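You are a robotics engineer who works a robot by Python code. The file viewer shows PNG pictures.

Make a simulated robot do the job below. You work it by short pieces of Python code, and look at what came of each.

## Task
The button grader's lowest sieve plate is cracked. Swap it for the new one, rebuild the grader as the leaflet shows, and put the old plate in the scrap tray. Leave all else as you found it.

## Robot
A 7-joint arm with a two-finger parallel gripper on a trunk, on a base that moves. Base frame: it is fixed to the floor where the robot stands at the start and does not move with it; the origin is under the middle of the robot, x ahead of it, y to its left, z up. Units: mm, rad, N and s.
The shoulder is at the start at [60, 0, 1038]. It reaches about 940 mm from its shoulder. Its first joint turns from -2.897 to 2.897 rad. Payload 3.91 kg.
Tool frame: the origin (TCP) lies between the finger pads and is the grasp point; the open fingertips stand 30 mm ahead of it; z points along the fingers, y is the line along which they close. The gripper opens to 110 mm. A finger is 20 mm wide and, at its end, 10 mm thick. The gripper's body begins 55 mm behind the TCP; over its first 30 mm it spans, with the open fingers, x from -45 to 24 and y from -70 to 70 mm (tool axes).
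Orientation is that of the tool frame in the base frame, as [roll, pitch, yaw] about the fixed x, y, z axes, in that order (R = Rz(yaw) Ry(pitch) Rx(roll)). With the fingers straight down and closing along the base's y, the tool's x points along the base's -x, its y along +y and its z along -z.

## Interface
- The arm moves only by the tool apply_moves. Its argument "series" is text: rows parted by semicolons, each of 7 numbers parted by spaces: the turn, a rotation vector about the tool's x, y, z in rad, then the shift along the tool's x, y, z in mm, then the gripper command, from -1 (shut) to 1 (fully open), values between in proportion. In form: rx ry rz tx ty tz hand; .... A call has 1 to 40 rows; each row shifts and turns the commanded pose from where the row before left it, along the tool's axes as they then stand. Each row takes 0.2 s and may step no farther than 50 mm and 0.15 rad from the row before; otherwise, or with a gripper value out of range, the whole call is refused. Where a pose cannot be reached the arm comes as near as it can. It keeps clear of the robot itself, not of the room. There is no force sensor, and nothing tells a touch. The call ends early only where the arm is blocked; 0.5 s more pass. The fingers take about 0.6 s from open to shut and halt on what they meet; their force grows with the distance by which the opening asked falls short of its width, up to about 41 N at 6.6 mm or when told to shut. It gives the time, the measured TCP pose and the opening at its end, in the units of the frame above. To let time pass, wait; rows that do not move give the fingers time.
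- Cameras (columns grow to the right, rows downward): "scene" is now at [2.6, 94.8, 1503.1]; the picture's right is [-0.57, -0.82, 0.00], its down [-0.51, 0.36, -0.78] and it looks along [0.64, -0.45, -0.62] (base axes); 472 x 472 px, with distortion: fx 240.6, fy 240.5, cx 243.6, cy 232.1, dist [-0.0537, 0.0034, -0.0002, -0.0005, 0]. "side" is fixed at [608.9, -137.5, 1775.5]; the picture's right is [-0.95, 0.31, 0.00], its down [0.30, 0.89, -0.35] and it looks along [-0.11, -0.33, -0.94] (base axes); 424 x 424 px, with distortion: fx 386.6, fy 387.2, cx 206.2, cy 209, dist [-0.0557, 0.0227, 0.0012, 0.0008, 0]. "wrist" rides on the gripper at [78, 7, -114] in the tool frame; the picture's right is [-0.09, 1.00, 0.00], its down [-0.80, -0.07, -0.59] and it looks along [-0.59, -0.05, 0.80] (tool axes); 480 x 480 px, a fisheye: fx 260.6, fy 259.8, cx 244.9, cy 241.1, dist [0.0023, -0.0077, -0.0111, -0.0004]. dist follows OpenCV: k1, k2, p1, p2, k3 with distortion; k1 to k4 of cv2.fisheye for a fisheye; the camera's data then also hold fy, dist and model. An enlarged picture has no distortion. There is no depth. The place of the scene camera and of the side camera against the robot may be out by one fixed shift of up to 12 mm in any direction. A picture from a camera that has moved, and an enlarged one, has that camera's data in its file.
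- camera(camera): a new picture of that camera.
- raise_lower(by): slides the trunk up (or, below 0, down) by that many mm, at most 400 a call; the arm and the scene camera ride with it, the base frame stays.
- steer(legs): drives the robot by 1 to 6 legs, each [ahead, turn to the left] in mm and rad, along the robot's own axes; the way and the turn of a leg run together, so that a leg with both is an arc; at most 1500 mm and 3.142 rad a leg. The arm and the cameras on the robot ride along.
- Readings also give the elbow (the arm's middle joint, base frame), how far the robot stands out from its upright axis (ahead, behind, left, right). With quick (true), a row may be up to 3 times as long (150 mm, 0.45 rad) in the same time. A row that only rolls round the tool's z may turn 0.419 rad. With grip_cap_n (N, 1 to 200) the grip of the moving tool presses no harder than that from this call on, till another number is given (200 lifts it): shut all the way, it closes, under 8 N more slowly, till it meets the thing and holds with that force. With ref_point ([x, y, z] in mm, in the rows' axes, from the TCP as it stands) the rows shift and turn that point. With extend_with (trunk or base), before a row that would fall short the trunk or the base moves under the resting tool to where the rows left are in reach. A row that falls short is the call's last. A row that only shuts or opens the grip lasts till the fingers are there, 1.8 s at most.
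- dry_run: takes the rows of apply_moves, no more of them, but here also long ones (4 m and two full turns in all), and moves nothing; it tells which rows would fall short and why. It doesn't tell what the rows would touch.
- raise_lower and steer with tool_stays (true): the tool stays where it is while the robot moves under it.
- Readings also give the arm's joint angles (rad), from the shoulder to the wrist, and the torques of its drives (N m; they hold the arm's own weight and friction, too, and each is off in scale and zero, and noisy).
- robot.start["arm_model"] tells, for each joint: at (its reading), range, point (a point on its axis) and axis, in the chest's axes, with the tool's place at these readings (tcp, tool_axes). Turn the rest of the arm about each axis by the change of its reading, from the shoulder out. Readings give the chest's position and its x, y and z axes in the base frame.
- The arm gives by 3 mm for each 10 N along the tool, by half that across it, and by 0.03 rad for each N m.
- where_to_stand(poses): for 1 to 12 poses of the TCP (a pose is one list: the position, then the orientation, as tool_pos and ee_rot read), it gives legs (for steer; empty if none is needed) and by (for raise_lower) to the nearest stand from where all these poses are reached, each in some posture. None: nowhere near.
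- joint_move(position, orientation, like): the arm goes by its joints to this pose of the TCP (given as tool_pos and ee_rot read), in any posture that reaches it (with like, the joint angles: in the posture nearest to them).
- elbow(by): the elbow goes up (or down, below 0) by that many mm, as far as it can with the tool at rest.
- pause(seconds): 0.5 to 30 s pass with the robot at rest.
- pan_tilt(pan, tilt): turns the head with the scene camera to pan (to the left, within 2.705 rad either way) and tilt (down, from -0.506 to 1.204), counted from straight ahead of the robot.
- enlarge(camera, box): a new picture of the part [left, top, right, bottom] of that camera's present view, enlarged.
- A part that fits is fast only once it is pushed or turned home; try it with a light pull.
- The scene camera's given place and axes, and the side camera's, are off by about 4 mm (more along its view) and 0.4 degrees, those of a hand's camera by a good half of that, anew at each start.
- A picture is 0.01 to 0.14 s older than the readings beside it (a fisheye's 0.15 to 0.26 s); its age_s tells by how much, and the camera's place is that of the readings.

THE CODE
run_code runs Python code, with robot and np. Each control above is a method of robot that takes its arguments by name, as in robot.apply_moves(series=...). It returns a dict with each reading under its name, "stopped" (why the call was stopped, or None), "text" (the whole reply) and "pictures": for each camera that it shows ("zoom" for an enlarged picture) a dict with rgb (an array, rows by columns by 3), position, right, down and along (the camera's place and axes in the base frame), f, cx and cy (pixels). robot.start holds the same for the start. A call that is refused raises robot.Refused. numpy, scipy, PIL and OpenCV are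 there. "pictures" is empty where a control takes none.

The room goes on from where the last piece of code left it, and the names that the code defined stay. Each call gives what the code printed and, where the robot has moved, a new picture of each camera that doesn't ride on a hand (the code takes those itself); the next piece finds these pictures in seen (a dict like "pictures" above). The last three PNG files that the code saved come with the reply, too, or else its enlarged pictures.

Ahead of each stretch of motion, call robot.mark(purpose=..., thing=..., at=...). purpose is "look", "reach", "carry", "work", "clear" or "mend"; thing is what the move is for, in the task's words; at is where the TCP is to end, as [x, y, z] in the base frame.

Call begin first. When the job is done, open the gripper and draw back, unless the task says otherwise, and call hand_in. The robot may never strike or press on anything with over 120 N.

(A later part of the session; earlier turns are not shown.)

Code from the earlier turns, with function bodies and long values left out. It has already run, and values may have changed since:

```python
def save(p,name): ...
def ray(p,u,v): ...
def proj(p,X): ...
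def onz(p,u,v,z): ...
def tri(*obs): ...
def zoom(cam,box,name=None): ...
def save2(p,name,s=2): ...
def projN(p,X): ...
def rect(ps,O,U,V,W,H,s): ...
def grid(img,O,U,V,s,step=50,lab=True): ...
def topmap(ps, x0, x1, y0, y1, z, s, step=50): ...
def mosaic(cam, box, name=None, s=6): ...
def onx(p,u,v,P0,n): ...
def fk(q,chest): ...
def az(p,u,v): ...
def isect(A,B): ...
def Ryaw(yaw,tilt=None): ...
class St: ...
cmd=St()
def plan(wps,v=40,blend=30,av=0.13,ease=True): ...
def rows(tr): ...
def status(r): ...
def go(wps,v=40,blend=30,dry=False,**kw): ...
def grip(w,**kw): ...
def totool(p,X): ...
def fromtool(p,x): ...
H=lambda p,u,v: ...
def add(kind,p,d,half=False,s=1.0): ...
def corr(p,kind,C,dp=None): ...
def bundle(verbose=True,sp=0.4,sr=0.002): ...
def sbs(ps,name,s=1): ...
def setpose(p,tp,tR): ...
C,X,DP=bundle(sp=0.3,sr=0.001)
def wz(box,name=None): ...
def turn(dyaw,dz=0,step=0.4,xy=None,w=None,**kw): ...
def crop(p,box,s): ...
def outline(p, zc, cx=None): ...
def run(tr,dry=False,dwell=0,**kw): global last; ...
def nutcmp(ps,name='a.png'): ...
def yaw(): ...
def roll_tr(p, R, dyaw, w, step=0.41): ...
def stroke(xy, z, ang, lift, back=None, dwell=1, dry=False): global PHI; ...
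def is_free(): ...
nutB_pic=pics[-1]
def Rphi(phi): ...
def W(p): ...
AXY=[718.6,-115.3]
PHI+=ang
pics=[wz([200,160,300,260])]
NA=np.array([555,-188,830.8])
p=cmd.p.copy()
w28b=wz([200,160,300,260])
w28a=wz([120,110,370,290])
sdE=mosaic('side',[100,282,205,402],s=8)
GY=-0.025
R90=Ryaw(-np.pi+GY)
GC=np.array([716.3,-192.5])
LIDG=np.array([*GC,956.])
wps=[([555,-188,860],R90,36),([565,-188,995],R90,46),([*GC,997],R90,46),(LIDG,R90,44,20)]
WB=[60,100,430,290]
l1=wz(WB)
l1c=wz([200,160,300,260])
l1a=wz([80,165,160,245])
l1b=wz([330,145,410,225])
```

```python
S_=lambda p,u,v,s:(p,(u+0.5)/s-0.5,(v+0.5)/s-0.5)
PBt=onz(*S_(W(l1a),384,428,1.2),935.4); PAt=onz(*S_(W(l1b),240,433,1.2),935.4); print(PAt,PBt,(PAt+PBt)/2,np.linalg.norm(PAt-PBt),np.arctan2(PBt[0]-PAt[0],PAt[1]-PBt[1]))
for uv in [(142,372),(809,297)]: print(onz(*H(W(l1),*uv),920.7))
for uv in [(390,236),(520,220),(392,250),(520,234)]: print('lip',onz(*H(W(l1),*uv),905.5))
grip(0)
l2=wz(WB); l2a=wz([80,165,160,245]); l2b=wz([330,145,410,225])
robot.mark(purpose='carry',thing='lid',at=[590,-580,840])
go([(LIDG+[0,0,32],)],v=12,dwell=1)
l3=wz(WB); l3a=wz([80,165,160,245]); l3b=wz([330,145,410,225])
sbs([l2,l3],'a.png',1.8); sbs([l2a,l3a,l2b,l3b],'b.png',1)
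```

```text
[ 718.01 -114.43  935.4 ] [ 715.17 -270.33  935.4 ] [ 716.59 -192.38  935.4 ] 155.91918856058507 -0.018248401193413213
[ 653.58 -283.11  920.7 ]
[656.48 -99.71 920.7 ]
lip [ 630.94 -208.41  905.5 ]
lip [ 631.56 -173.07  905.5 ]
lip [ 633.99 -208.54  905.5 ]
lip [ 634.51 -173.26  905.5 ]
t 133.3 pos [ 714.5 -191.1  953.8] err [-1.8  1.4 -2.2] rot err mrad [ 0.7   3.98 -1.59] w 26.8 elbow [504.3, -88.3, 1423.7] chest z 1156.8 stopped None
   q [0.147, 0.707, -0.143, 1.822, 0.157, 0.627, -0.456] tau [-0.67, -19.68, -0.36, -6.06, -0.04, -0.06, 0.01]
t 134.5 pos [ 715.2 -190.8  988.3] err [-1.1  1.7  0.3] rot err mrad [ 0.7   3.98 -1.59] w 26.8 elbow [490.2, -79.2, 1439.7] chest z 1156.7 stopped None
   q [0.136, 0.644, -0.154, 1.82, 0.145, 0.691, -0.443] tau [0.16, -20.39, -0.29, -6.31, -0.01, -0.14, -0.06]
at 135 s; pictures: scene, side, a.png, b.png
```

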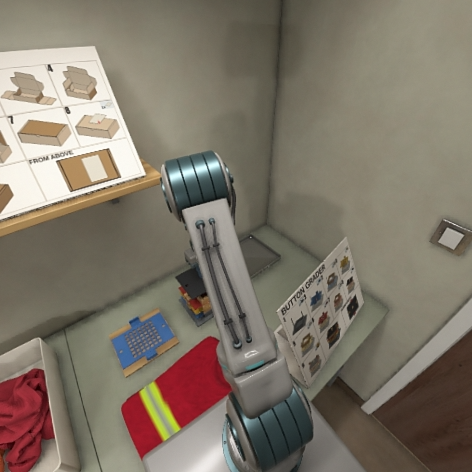

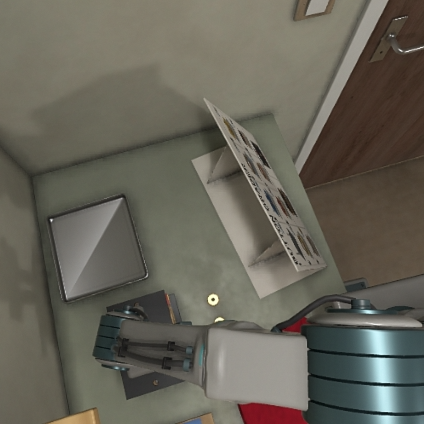

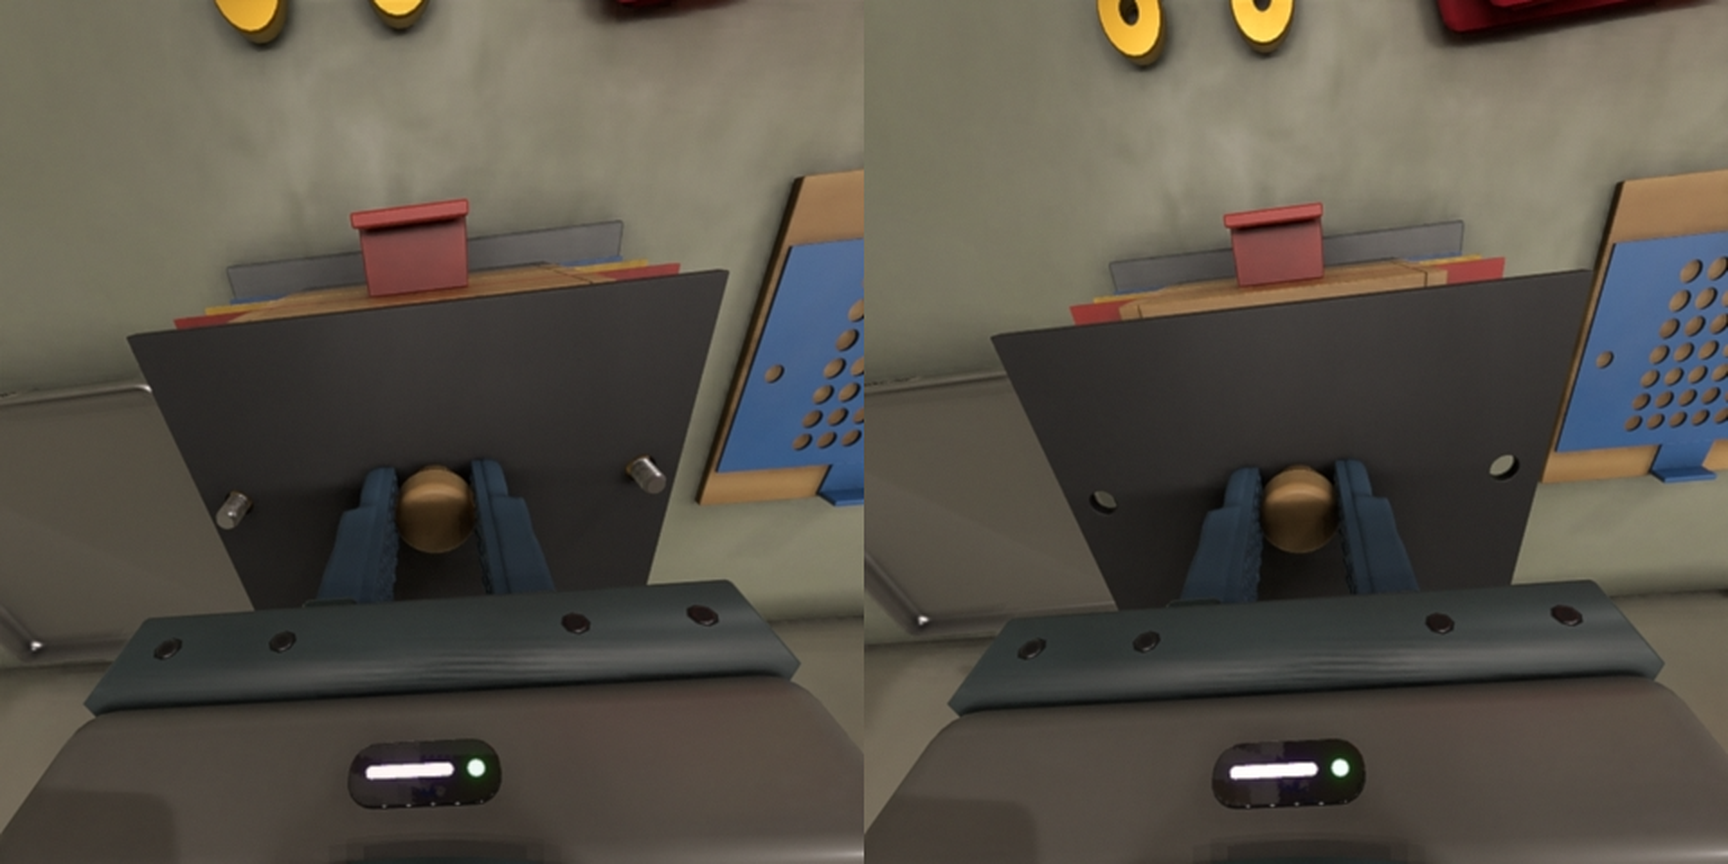

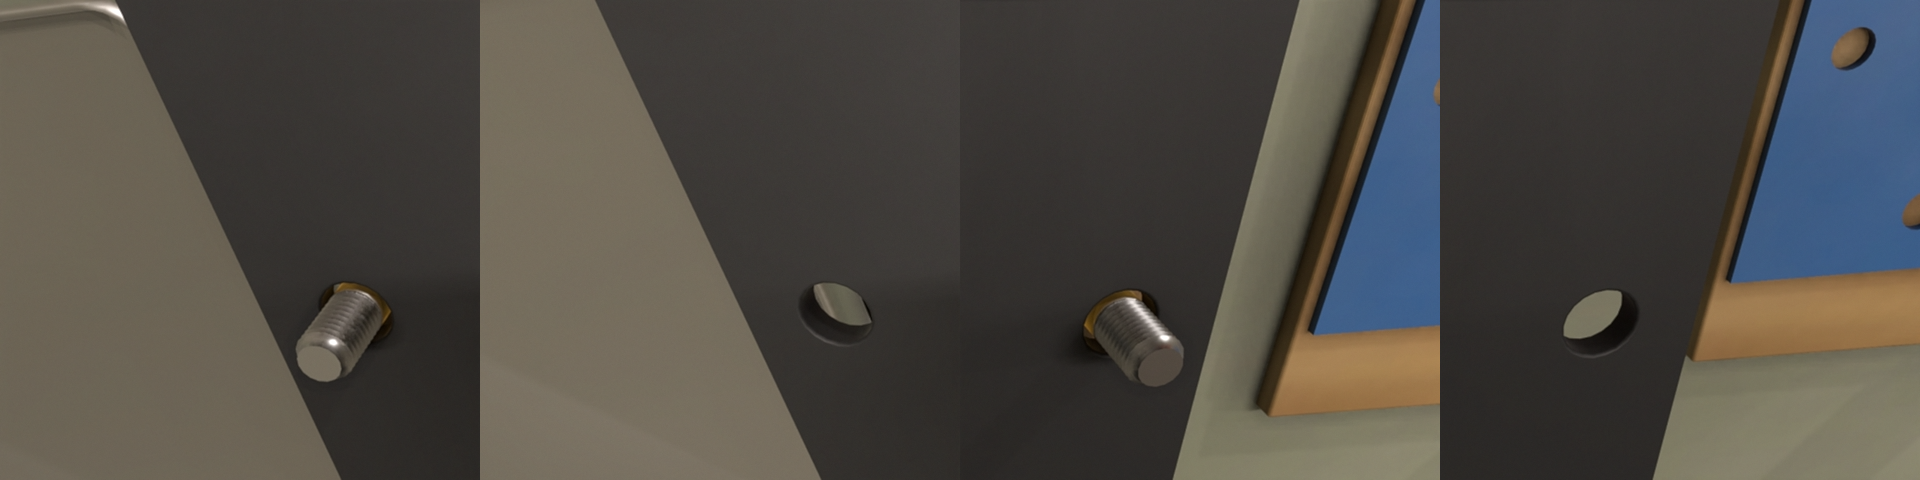

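```python
LIDP=np.array([590,-580,841.])
wps=[([680,-400,992],),([590,-580,940],),([590,-580,860],),(LIDP+[0,0,1.5],None,0,8)]
go(wps,v=42,blend=[80,60,5],dry=True)
go(wps,v=42,blend=[80,60,5],dwell=1)
l4=wz(WB); save2(l4,'a.png')
```

```text
17 rows; every row is in reach
t 138.3 pos [ 587.6 -579.6  842.3] err [-2.4  0.4 -0.2] rot err mrad [-0.62 -0.98 -2.59] w 26.8 elbow [448.0, -321.1, 1245.0] chest z 1156.1 stopped None
   q [0.859, 1.239, -0.122, 1.04, 0.152, 0.867, -1.07] tau [-0.3, -27.87, -0.29, -7.66, 0.03, -0.25, -0.03]
at 138 s; pictures: scene, side, a.png
```

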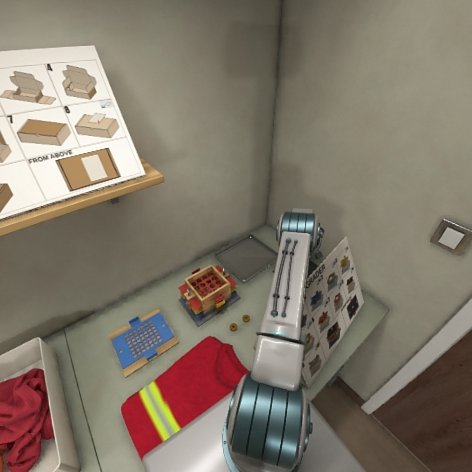

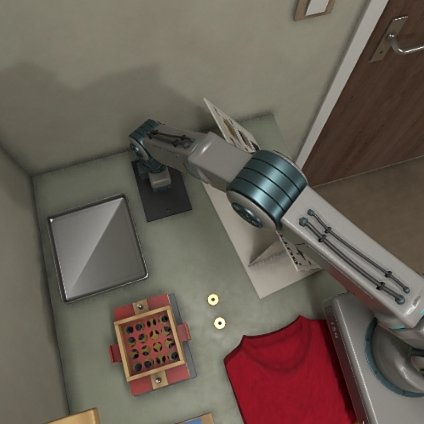

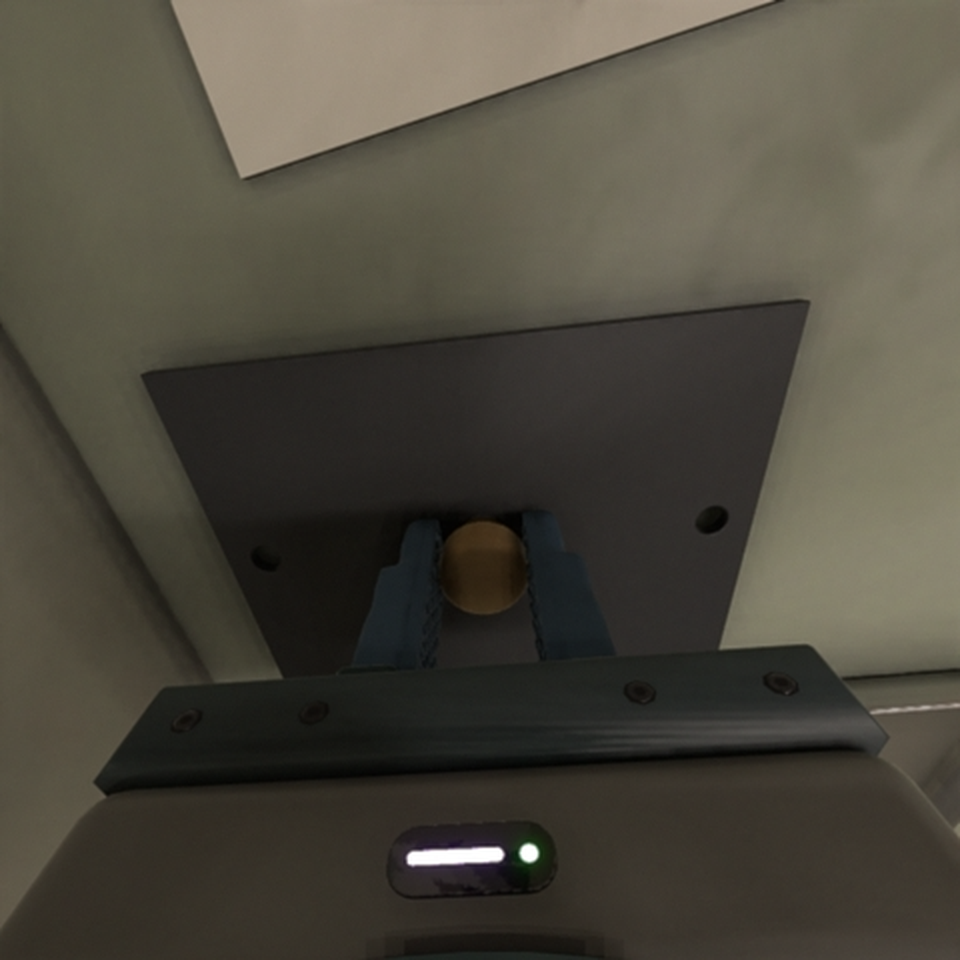

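```python
LIDP=np.array([590,-580,840.6])
run([(LIDP,R90,0),(LIDP,R90,0),(LIDP,R90,42)])
l5=wz(WB); sbs([l4,l5],'a.png',1.5)
sdF=mosaic('side',[100,282,205,402],'b.png',s=8); scF=mosaic('scene',[175,258,245,330],'c.png',s=13)
```

```text
t 139.2 pos [ 588.1 -578.9  839.7] err [-1.9  1.1 -0.9] rot err mrad [-0.62 -0.98 -2.59] w 41.7 elbow [451.6, -323.8, 1241.5] chest z 1156.1 stopped None
   q [0.859, 1.244, -0.122, 1.035, 0.152, 0.867, -1.068] tau [-0.08, -26.91, -0.26, -7.16, 0.01, -0.14, -0.04]
at 139 s; pictures: scene, side, a.png, b.png, c.png
```

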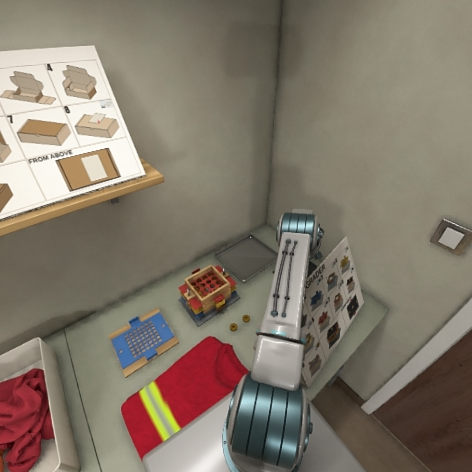

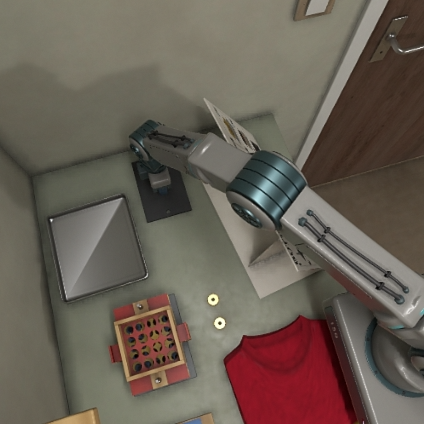

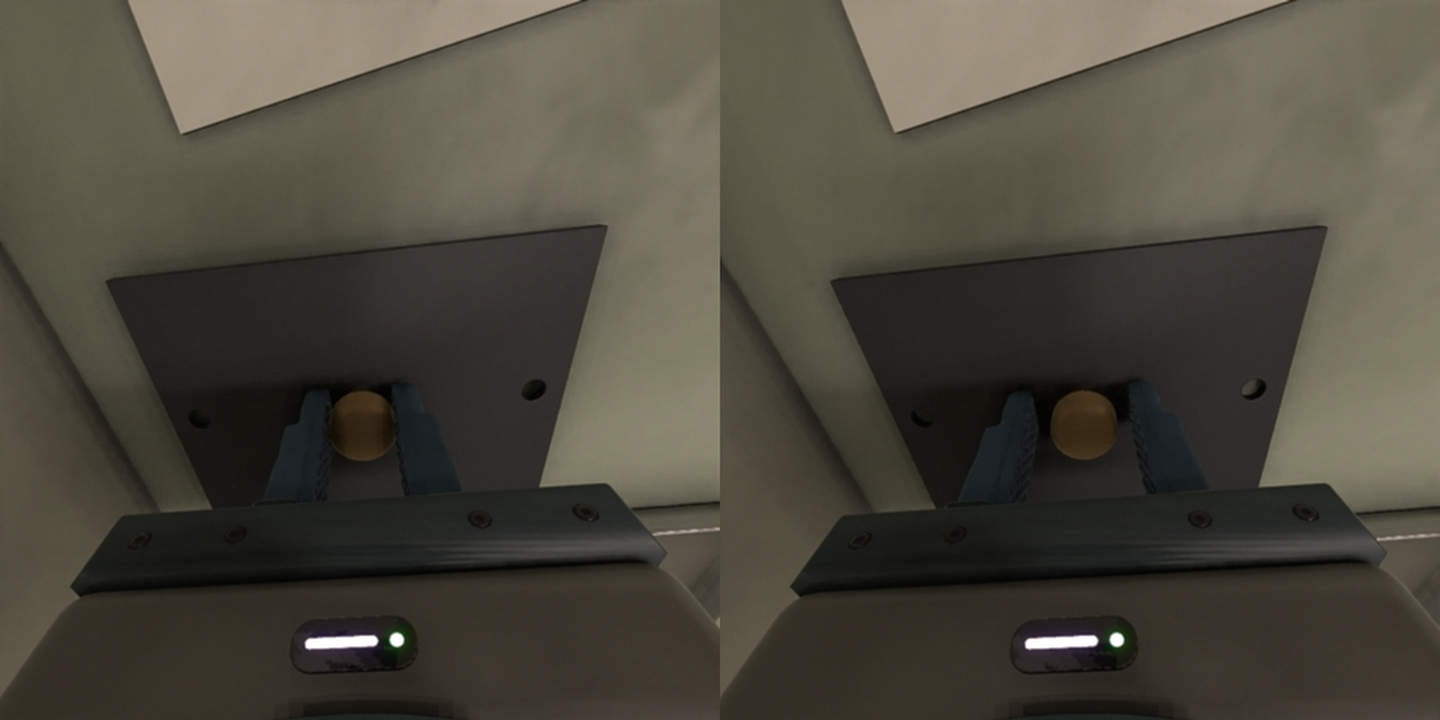

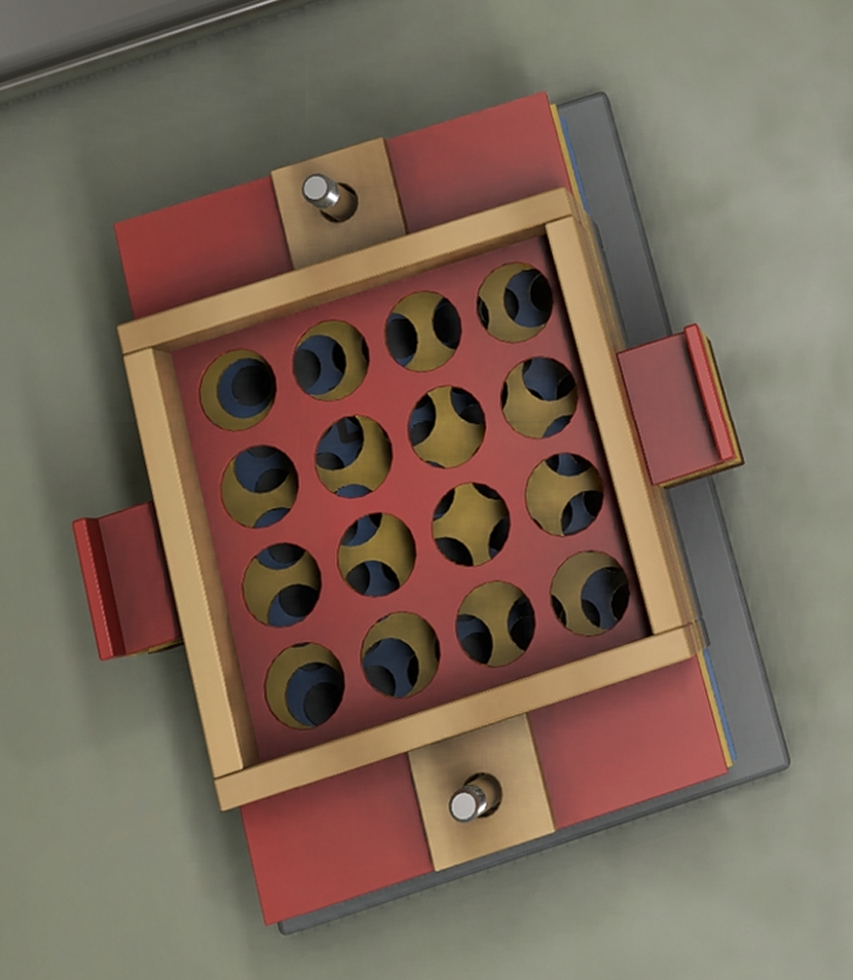

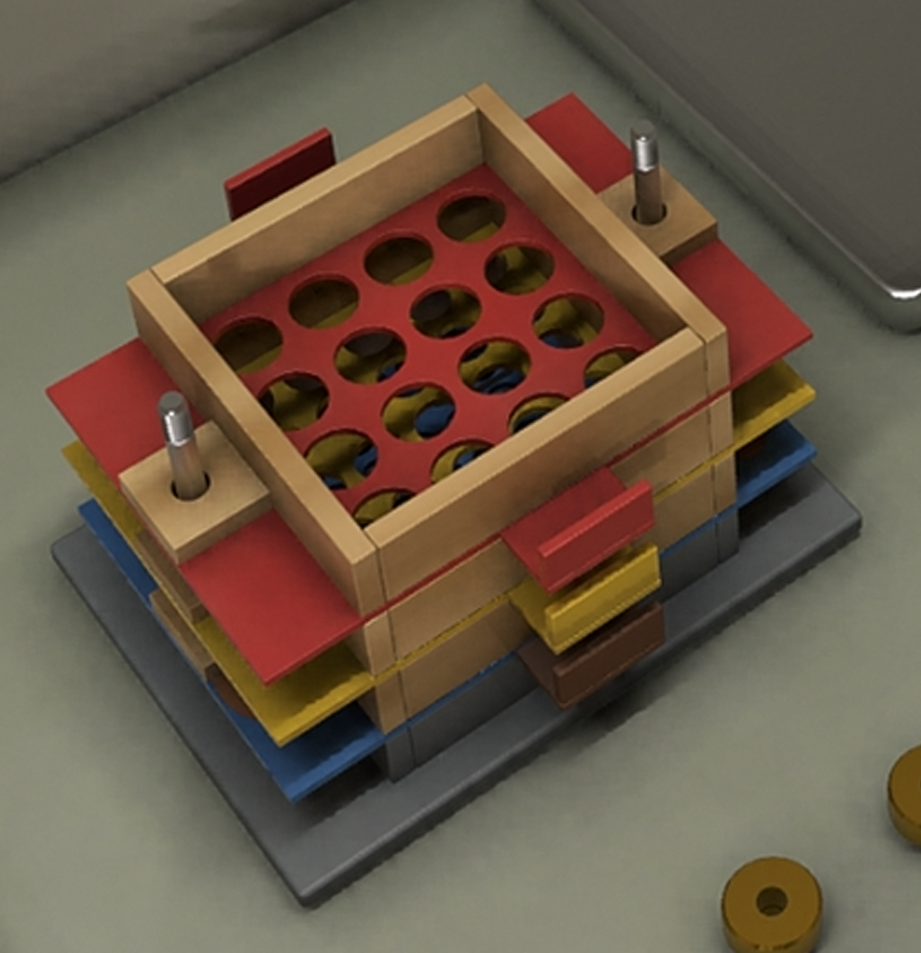

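```python
def SD(p): return corr(p,'side',C)
q=SD(sdF)
sA=onz(q,463,807,935.4); sB=onz(q,316,187,935.4); sC=(sA+sB)/2; sy=(sA-sB)/np.linalg.norm(sA-sB); sx=np.array([sy[1],-sy[0],0]); print(sA,sB,sC,np.arctan2(-sy[0],sy[1]),np.linalg.norm(sA-sB))
def loc(P): return np.array([(P-sC)@sx,(P-sC)@sy,P[2]])
for n,uv,z in [('c FR',(566,187),915),('c FL',(698,654),915),('c BR',(117,325),915),('c BL',(222,811),915),('in FR',(547,222),915),('in FL',(652,635),915),('holeB',(337,201),900),('holeA',(479,796),900),
  ('lip out R',(697,324),905.5),('lip out L',(733,457),905.5),('lip in R',(685,328),905.5),('lip in L',(719,461),905.5),('red FR',(547,92),890),('red FL',(727,773),890),('red BR',(115,225),890),('red BL',(266,925),890)]:
    print(n,loc(onz(q,*uv,z)))
print('nutB',onz(SD(robot.camera(camera='side')['pictures']['side']),213,299.5,812))
```

```text
[ 717.66 -114.94  935.4 ] [ 714.56 -270.32  935.4 ] [ 716.11 -192.63  935.4 ] -0.019920648207164375 155.4062555198666
c FR [-61.54 -61.3  915.  ]
c FL [-63.62  61.16 915.  ]
c BR [ 61.45 -61.46 915.  ]
c BL [ 60.99  61.6  915.  ]
in FR [-54.3  -53.95 915.  ]
in FL [-53.58  53.38 915.  ]
holeB [  0.14 -77.89 900.  ]
holeA [  0.2   77.52 900.  ]
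lip out R [-85.25 -17.75 905.5 ]
lip out L [-85.12  17.5  905.5 ]
lip in R [-81.9  -17.69 905.5 ]
lip in L [-81.31  17.38 905.5 ]
red FR [-61.7 -91.2 890. ]
red FL [-61.57  91.29 890.  ]
red BR [ 61.47 -90.91 890.  ]
red BL [ 61.22  91.26 890.  ]
nutB [ 554.03 -246.54  812.  ]
at 139 s; pictures: none, as the robot has not moved
```

```python
GY=-0.020; R0=Ryaw(-np.pi/2+GY); RP=Ryaw(-np.pi+GY)
GC=np.array([716.4,-192.5]); gx=np.array([np.cos(GY),np.sin(GY)]); gy=np.array([-np.sin(GY),np.cos(GY)])
PC=np.array([575,-385.]); px=-gy; py=gx
OFF=dict(sp=-57.7,pl=-83.4); DZ=dict(sp=36,pl=32.5)   # TCP over spacer bottom / plate top
def gpose(kind,z): return np.array([*(GC+OFF[kind]*gx),z+DZ[kind]])
def ppose(kind,z): return np.array([*(PC+OFF[kind]*px),z+DZ[kind]])
def up(p,z): return np.array([p[0],p[1],z])
G=gpose('sp',890)
robot.mark(purpose='reach',thing='top spacer',at=list(G))
wps=[(up(LIDP,875),R90,42),([605,-480,975],Rphi(-1.15),30),(up(G,985),R0,19),(up(G,950),R0,19),(G,R0,19,15)]
go(wps,v=48,blend=[15,70,28,5],dry=True)
go(wps,v=48,blend=[15,70,28,5],dwell=1)
def wfull():
    p=robot.camera(camera='wrist')['pictures']['wrist']; return setpose(p,cmd.p.copy(),cmd.R)
s3a=wfull(); save2(s3a,'a.png'); s3b=wz([190,160,300,270]); save2(s3b,'b.png')
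```

```text
18 rows; every row is in reach
t 143.4 pos [ 656.6 -190.4  926. ] err [-2.11  0.95  0.  ] rot err mrad [ 0.99 -0.61  3.8 ] w 19.0 elbow [474.0, -152.4, 1429.3] chest z 1158.2 stopped None
   q [0.456, 0.688, 0.195, 2.016, -0.281, 0.464, -1.703] tau [-0.35, -19.15, 1.65, -4.77, -0.02, -0.21, 0.02]
at 143 s; pictures: scene, side, a.png, b.png
```

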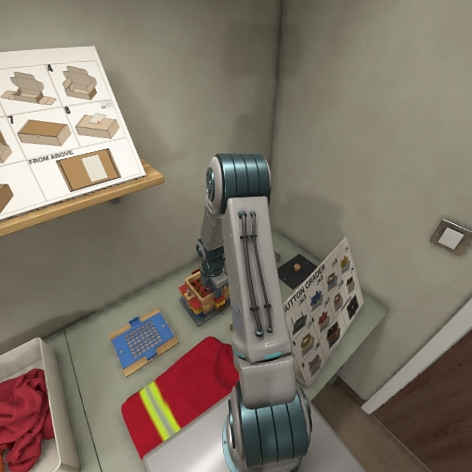

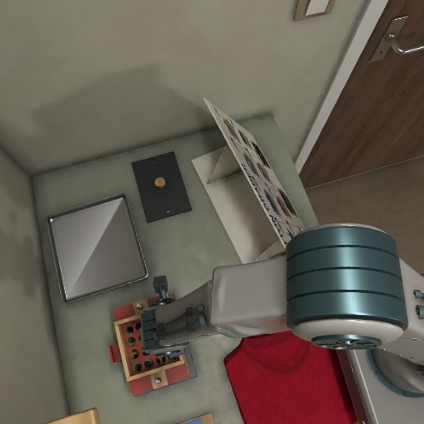

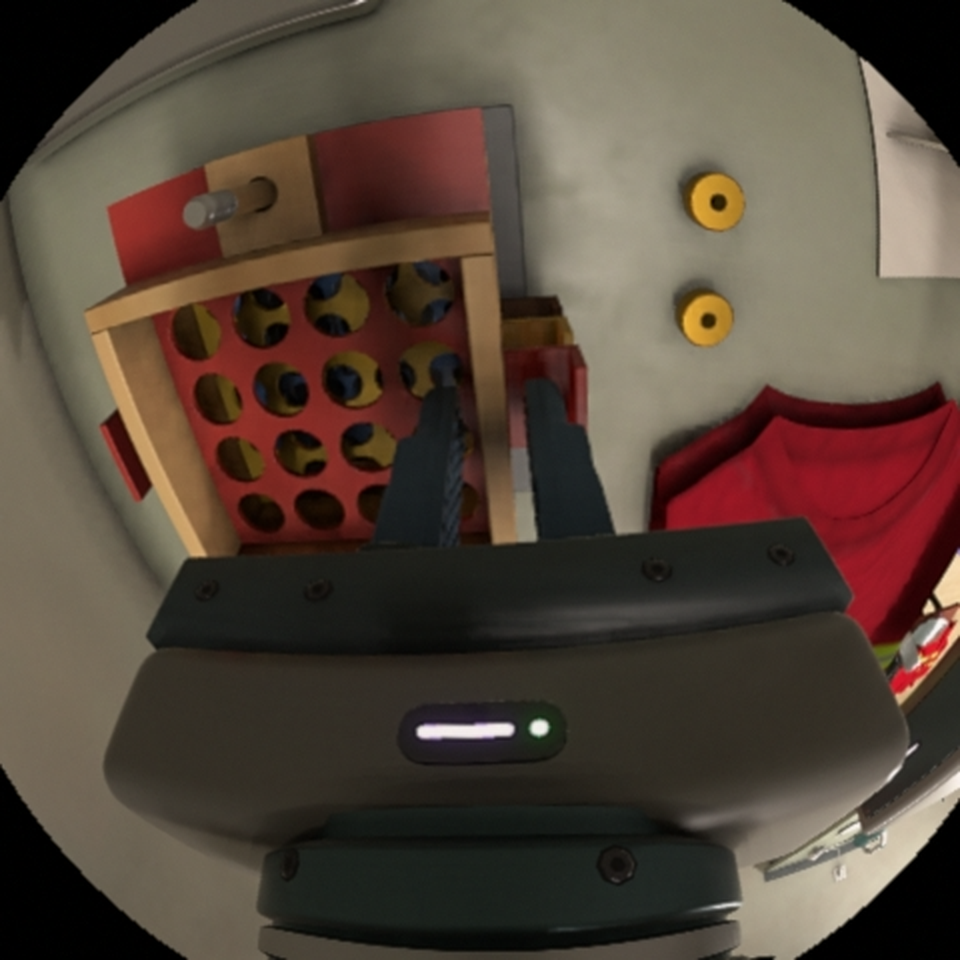

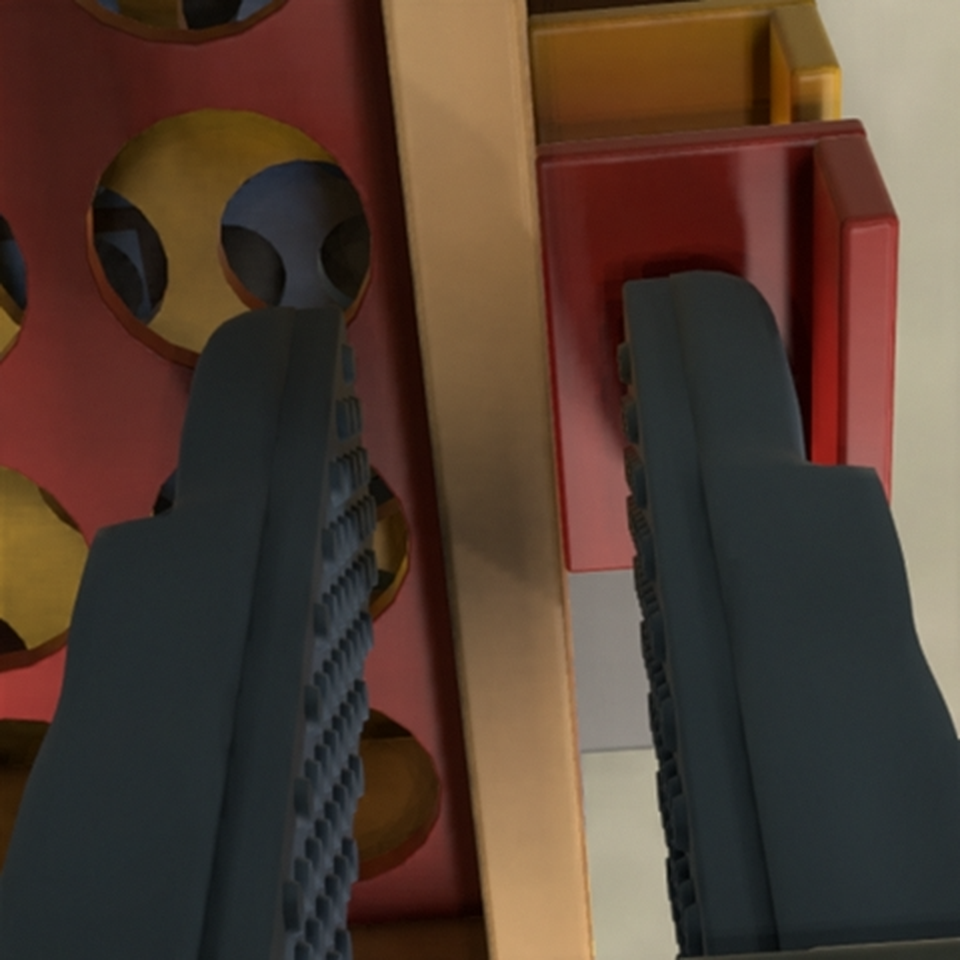

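```python
for uv in [(381,0),(526,0),(490,955),(595,955)]: print(totool(s3b,onz(*H(W(s3b),*uv),915)))
HB=[55,55,165,140]
grip(0)
ref={}
ref['sp3']=wz(HB); ref['sp3f']=wfull()
robot.mark(purpose='carry',thing='top spacer',at=list(ppose('sp',800)))
go([(up(G,978),)],v=18,dwell=1)
h=wz(HB); f=wfull(); sbs([ref['sp3'],h],'a.png',1.8); sbs([ref['sp3f'],f],'b.png',1.6)
```

```text
[37.9  -3.47 11.  ]
[37.16  4.86 11.  ]
[-36.83  -3.55  11.  ]
[-37.56   4.61  11.  ]
t 143.9 pos [ 656.7 -190.4  926. ] err [-2.01  0.95  0.  ] rot err mrad [ 0.99 -0.61  3.8 ] w 7.0 elbow [474.0, -152.4, 1429.3] chest z 1158.2 stopped None
   q [0.456, 0.688, 0.195, 2.016, -0.281, 0.464, -1.703] tau [-0.25, -18.89, 1.76, -4.76, 0.02, -0.23, -0.06]
t 145.1 pos [ 656.6 -188.7  977.7] err [-2.11  2.65 -0.3 ] rot err mrad [1.03 1.57 3.8 ] w 6.9 elbow [437.8, -138.5, 1457.2] chest z 1158.2 stopped None
   q [0.496, 0.574, 0.246, 2.018, -0.246, 0.578, -1.733] tau [0.04, -17.56, 1.97, -5.98, 0.04, -0.11, -0.03]
at 145 s; pictures: scene, side, a.png, b.png
```

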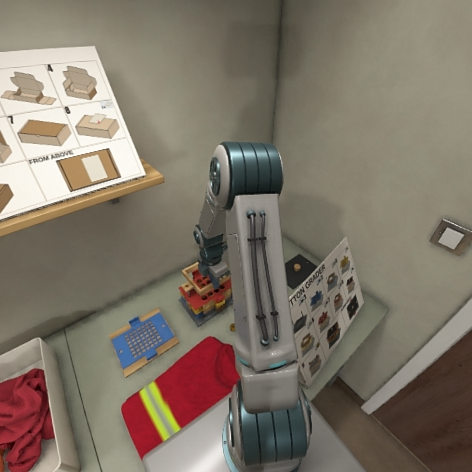

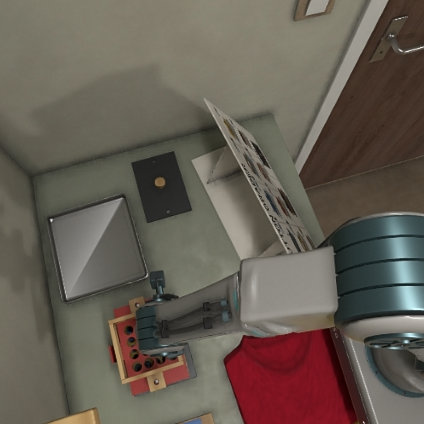

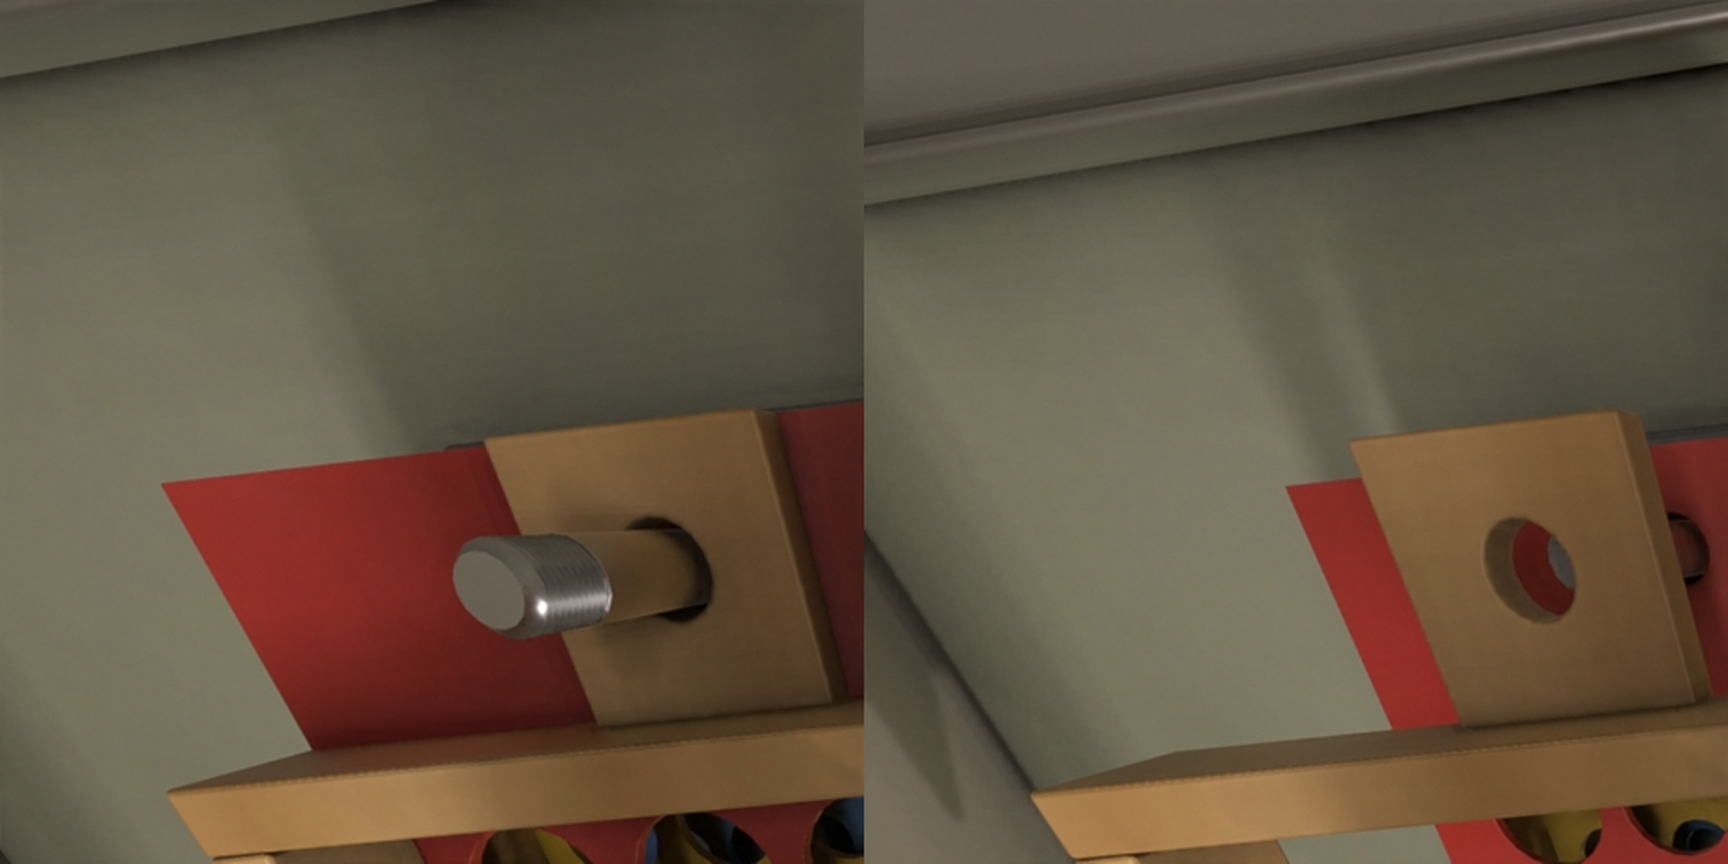

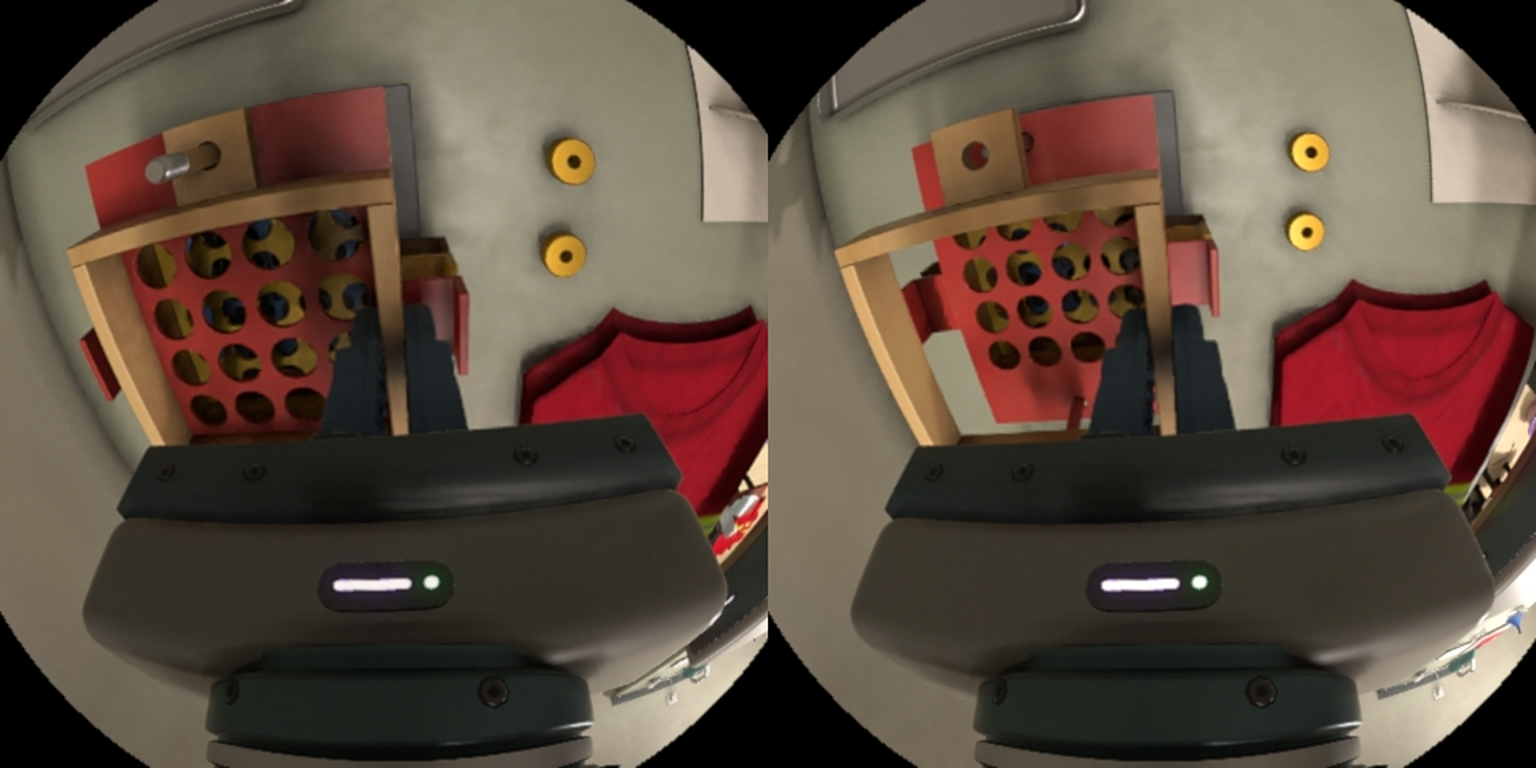

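```python
def to_pile(kind,z,ztop=None):
    P=ppose(kind,z); zt=ztop or (986 if kind=='sp' else 982)
    wps=[(up(cmd.p,zt+2),R0,0,20),(up(P,zt-12)+[5,8,0],Rphi(-1.45)),(up(P,min(P[2]+40,zt-40)),RP),(P+[0,0,12],RP),(P,RP,0,7)]
    return plan(wps,v=42,blend=[5,25,20,3])
tr=to_pile('sp',800); run(tr,dry=True); run(tr,dwell=1)
f1=wfull(); h1=wz(HB)
robot.mark(purpose='clear',thing='top spacer',at=list(up(cmd.p,900)))
grip(19)
f2=wfull(); h2=wz(HB); sbs([h1,h2],'a.png',1.6); sbs([f1,f2],'b.png',1.6)
```

```text
19 rows; every row is in reach
t 149.3 pos [ 574.1 -327.4  836.7] err [-2.05 -0.09  0.7 ] rot err mrad [-0.66 -3.99  4.41] w 6.9 elbow [484.0, -222.7, 1367.3] chest z 1158.5 stopped None
   q [0.595, 0.897, -0.07, 1.953, 0.197, 0.295, -0.911] tau [-0.11, -21.53, 0.13, -3.76, 0.0, -0.15, -0.06]
t 149.8 pos [ 573.9 -327.3  837. ] err [-2.25  0.01  1.  ] rot err mrad [ 1.55 -2.04 -4.59] w 18.8 elbow [481.6, -223.8, 1363.8] chest z 1158.5 stopped None
   q [0.593, 0.897, -0.07, 1.953, 0.201, 0.295, -0.906] tau [-0.56, -20.02, 0.21, -3.38, -0.03, -0.21, -0.05]
at 150 s; pictures: scene, side, a.png, b.png
```

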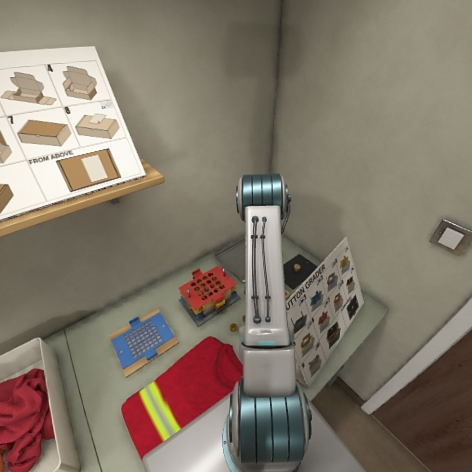

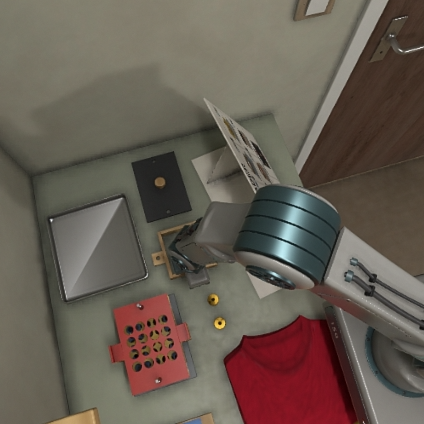

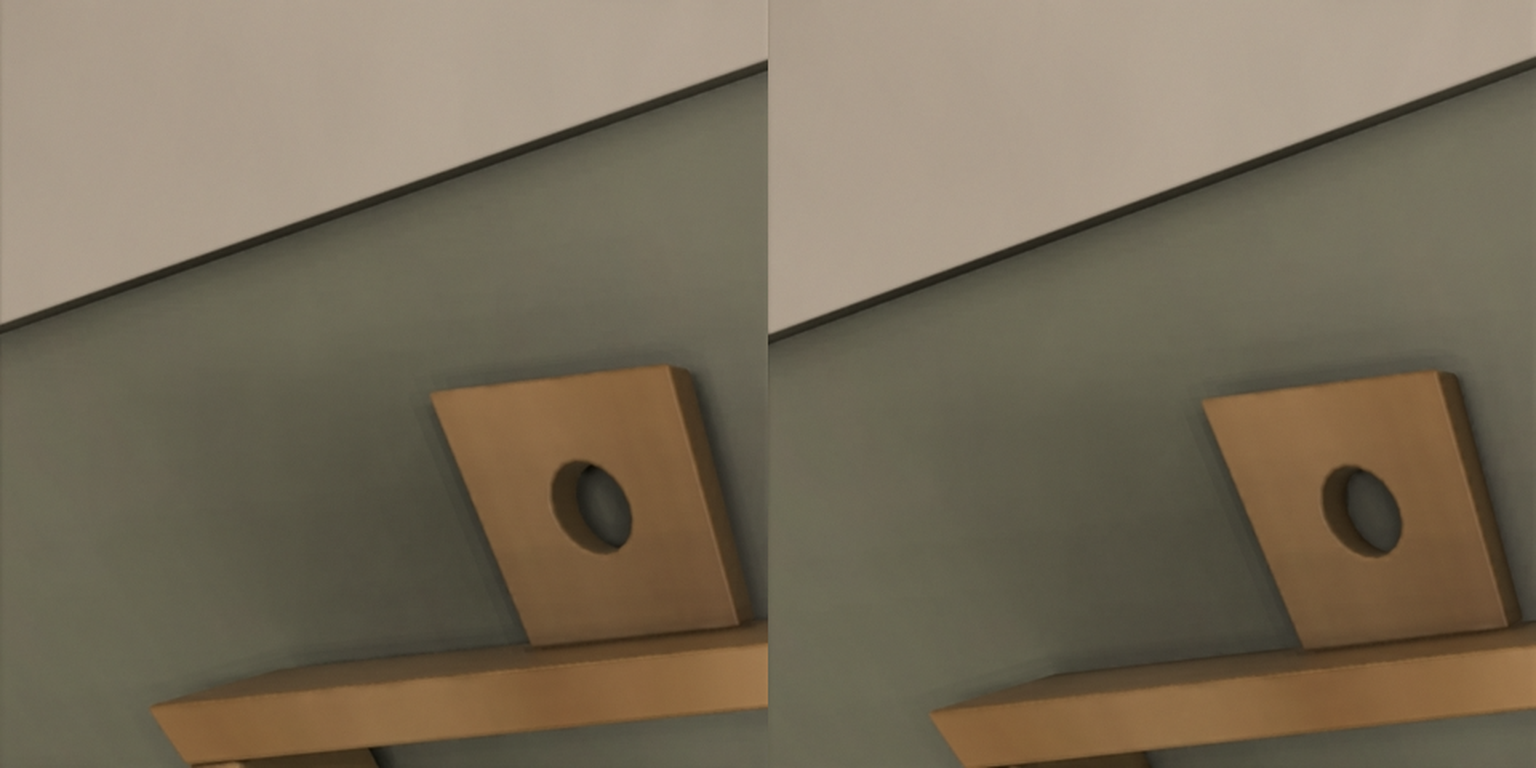

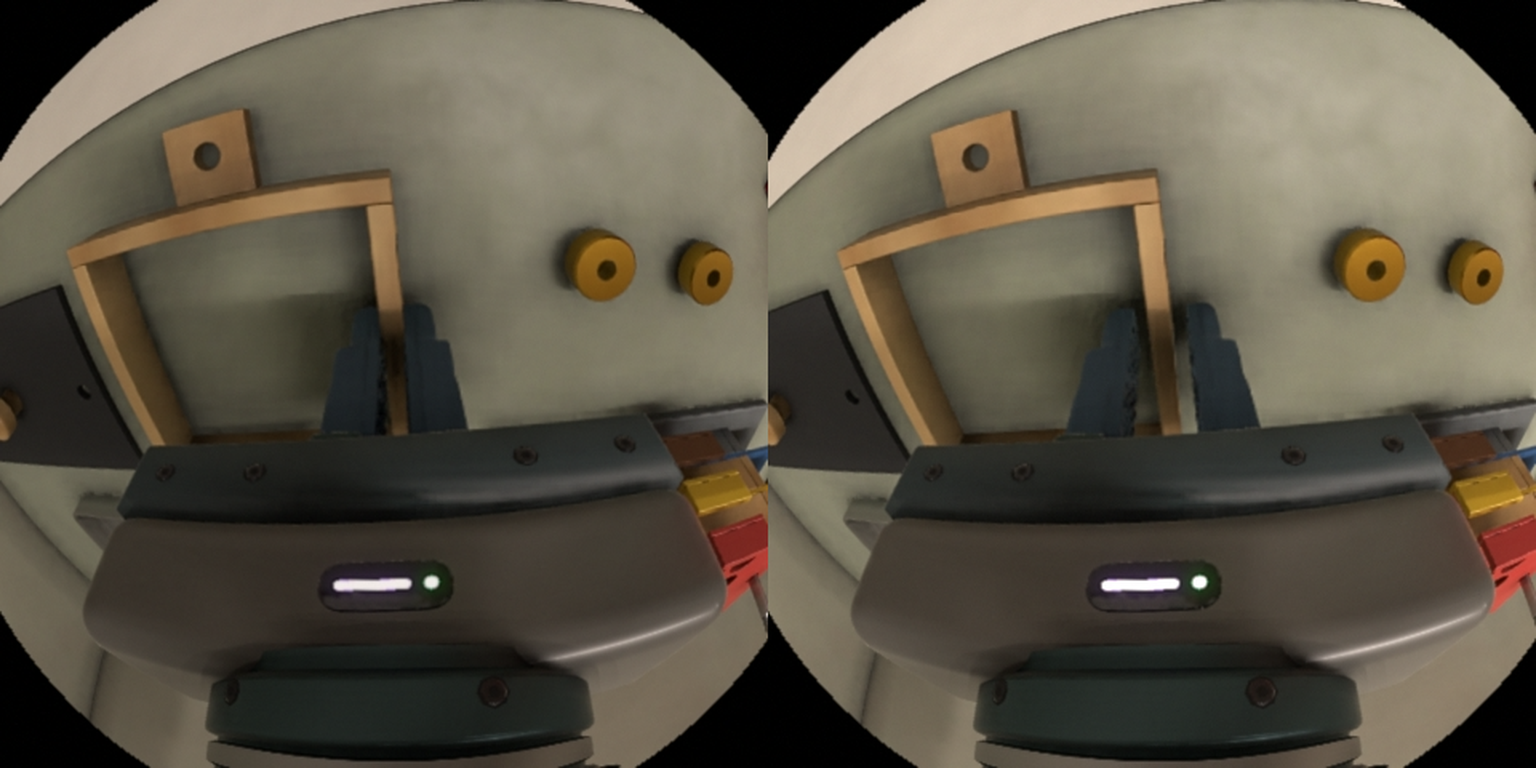

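```python
def pile_to_grader(kind,z,w=19):
    G=gpose(kind,z); p=cmd.p.copy(); zt=max(p[2]+45,G[2]+42)
    wps=[(up(p,p[2]+30),RP,w,25),(up(0.75*p+0.25*G,zt),Rphi(-1.15)),(up(G,zt),R0),(up(G,G[2]+22),R0),(G,R0,w,12)]
    return plan(wps,v=45,blend=[8,40,14,3])
G=gpose('pl',890)
robot.mark(purpose='reach',thing='red sieve plate',at=list(G))
tr=pile_to_grader('pl',890,16); run(tr,dry=True); run(tr,dwell=1)
f=wfull(); save2(f,'a.png'); b=wz([190,160,300,270]); save2(b,'b.png')
```

```text
18 rows; every row is in reach
t 153.9 pos [ 632.1 -190.3  923.4] err [-0.92  0.53  0.9 ] rot err mrad [-0.97  1.61  1.8 ] w 15.9 elbow [462.8, -153.1, 1434.7] chest z 1158.4 stopped None
   q [0.48, 0.661, 0.192, 2.094, -0.304, 0.412, -1.698] tau [-0.27, -17.33, 1.52, -4.45, -0.08, -0.23, -0.02]
at 154 s; pictures: scene, side, a.png, b.png
```

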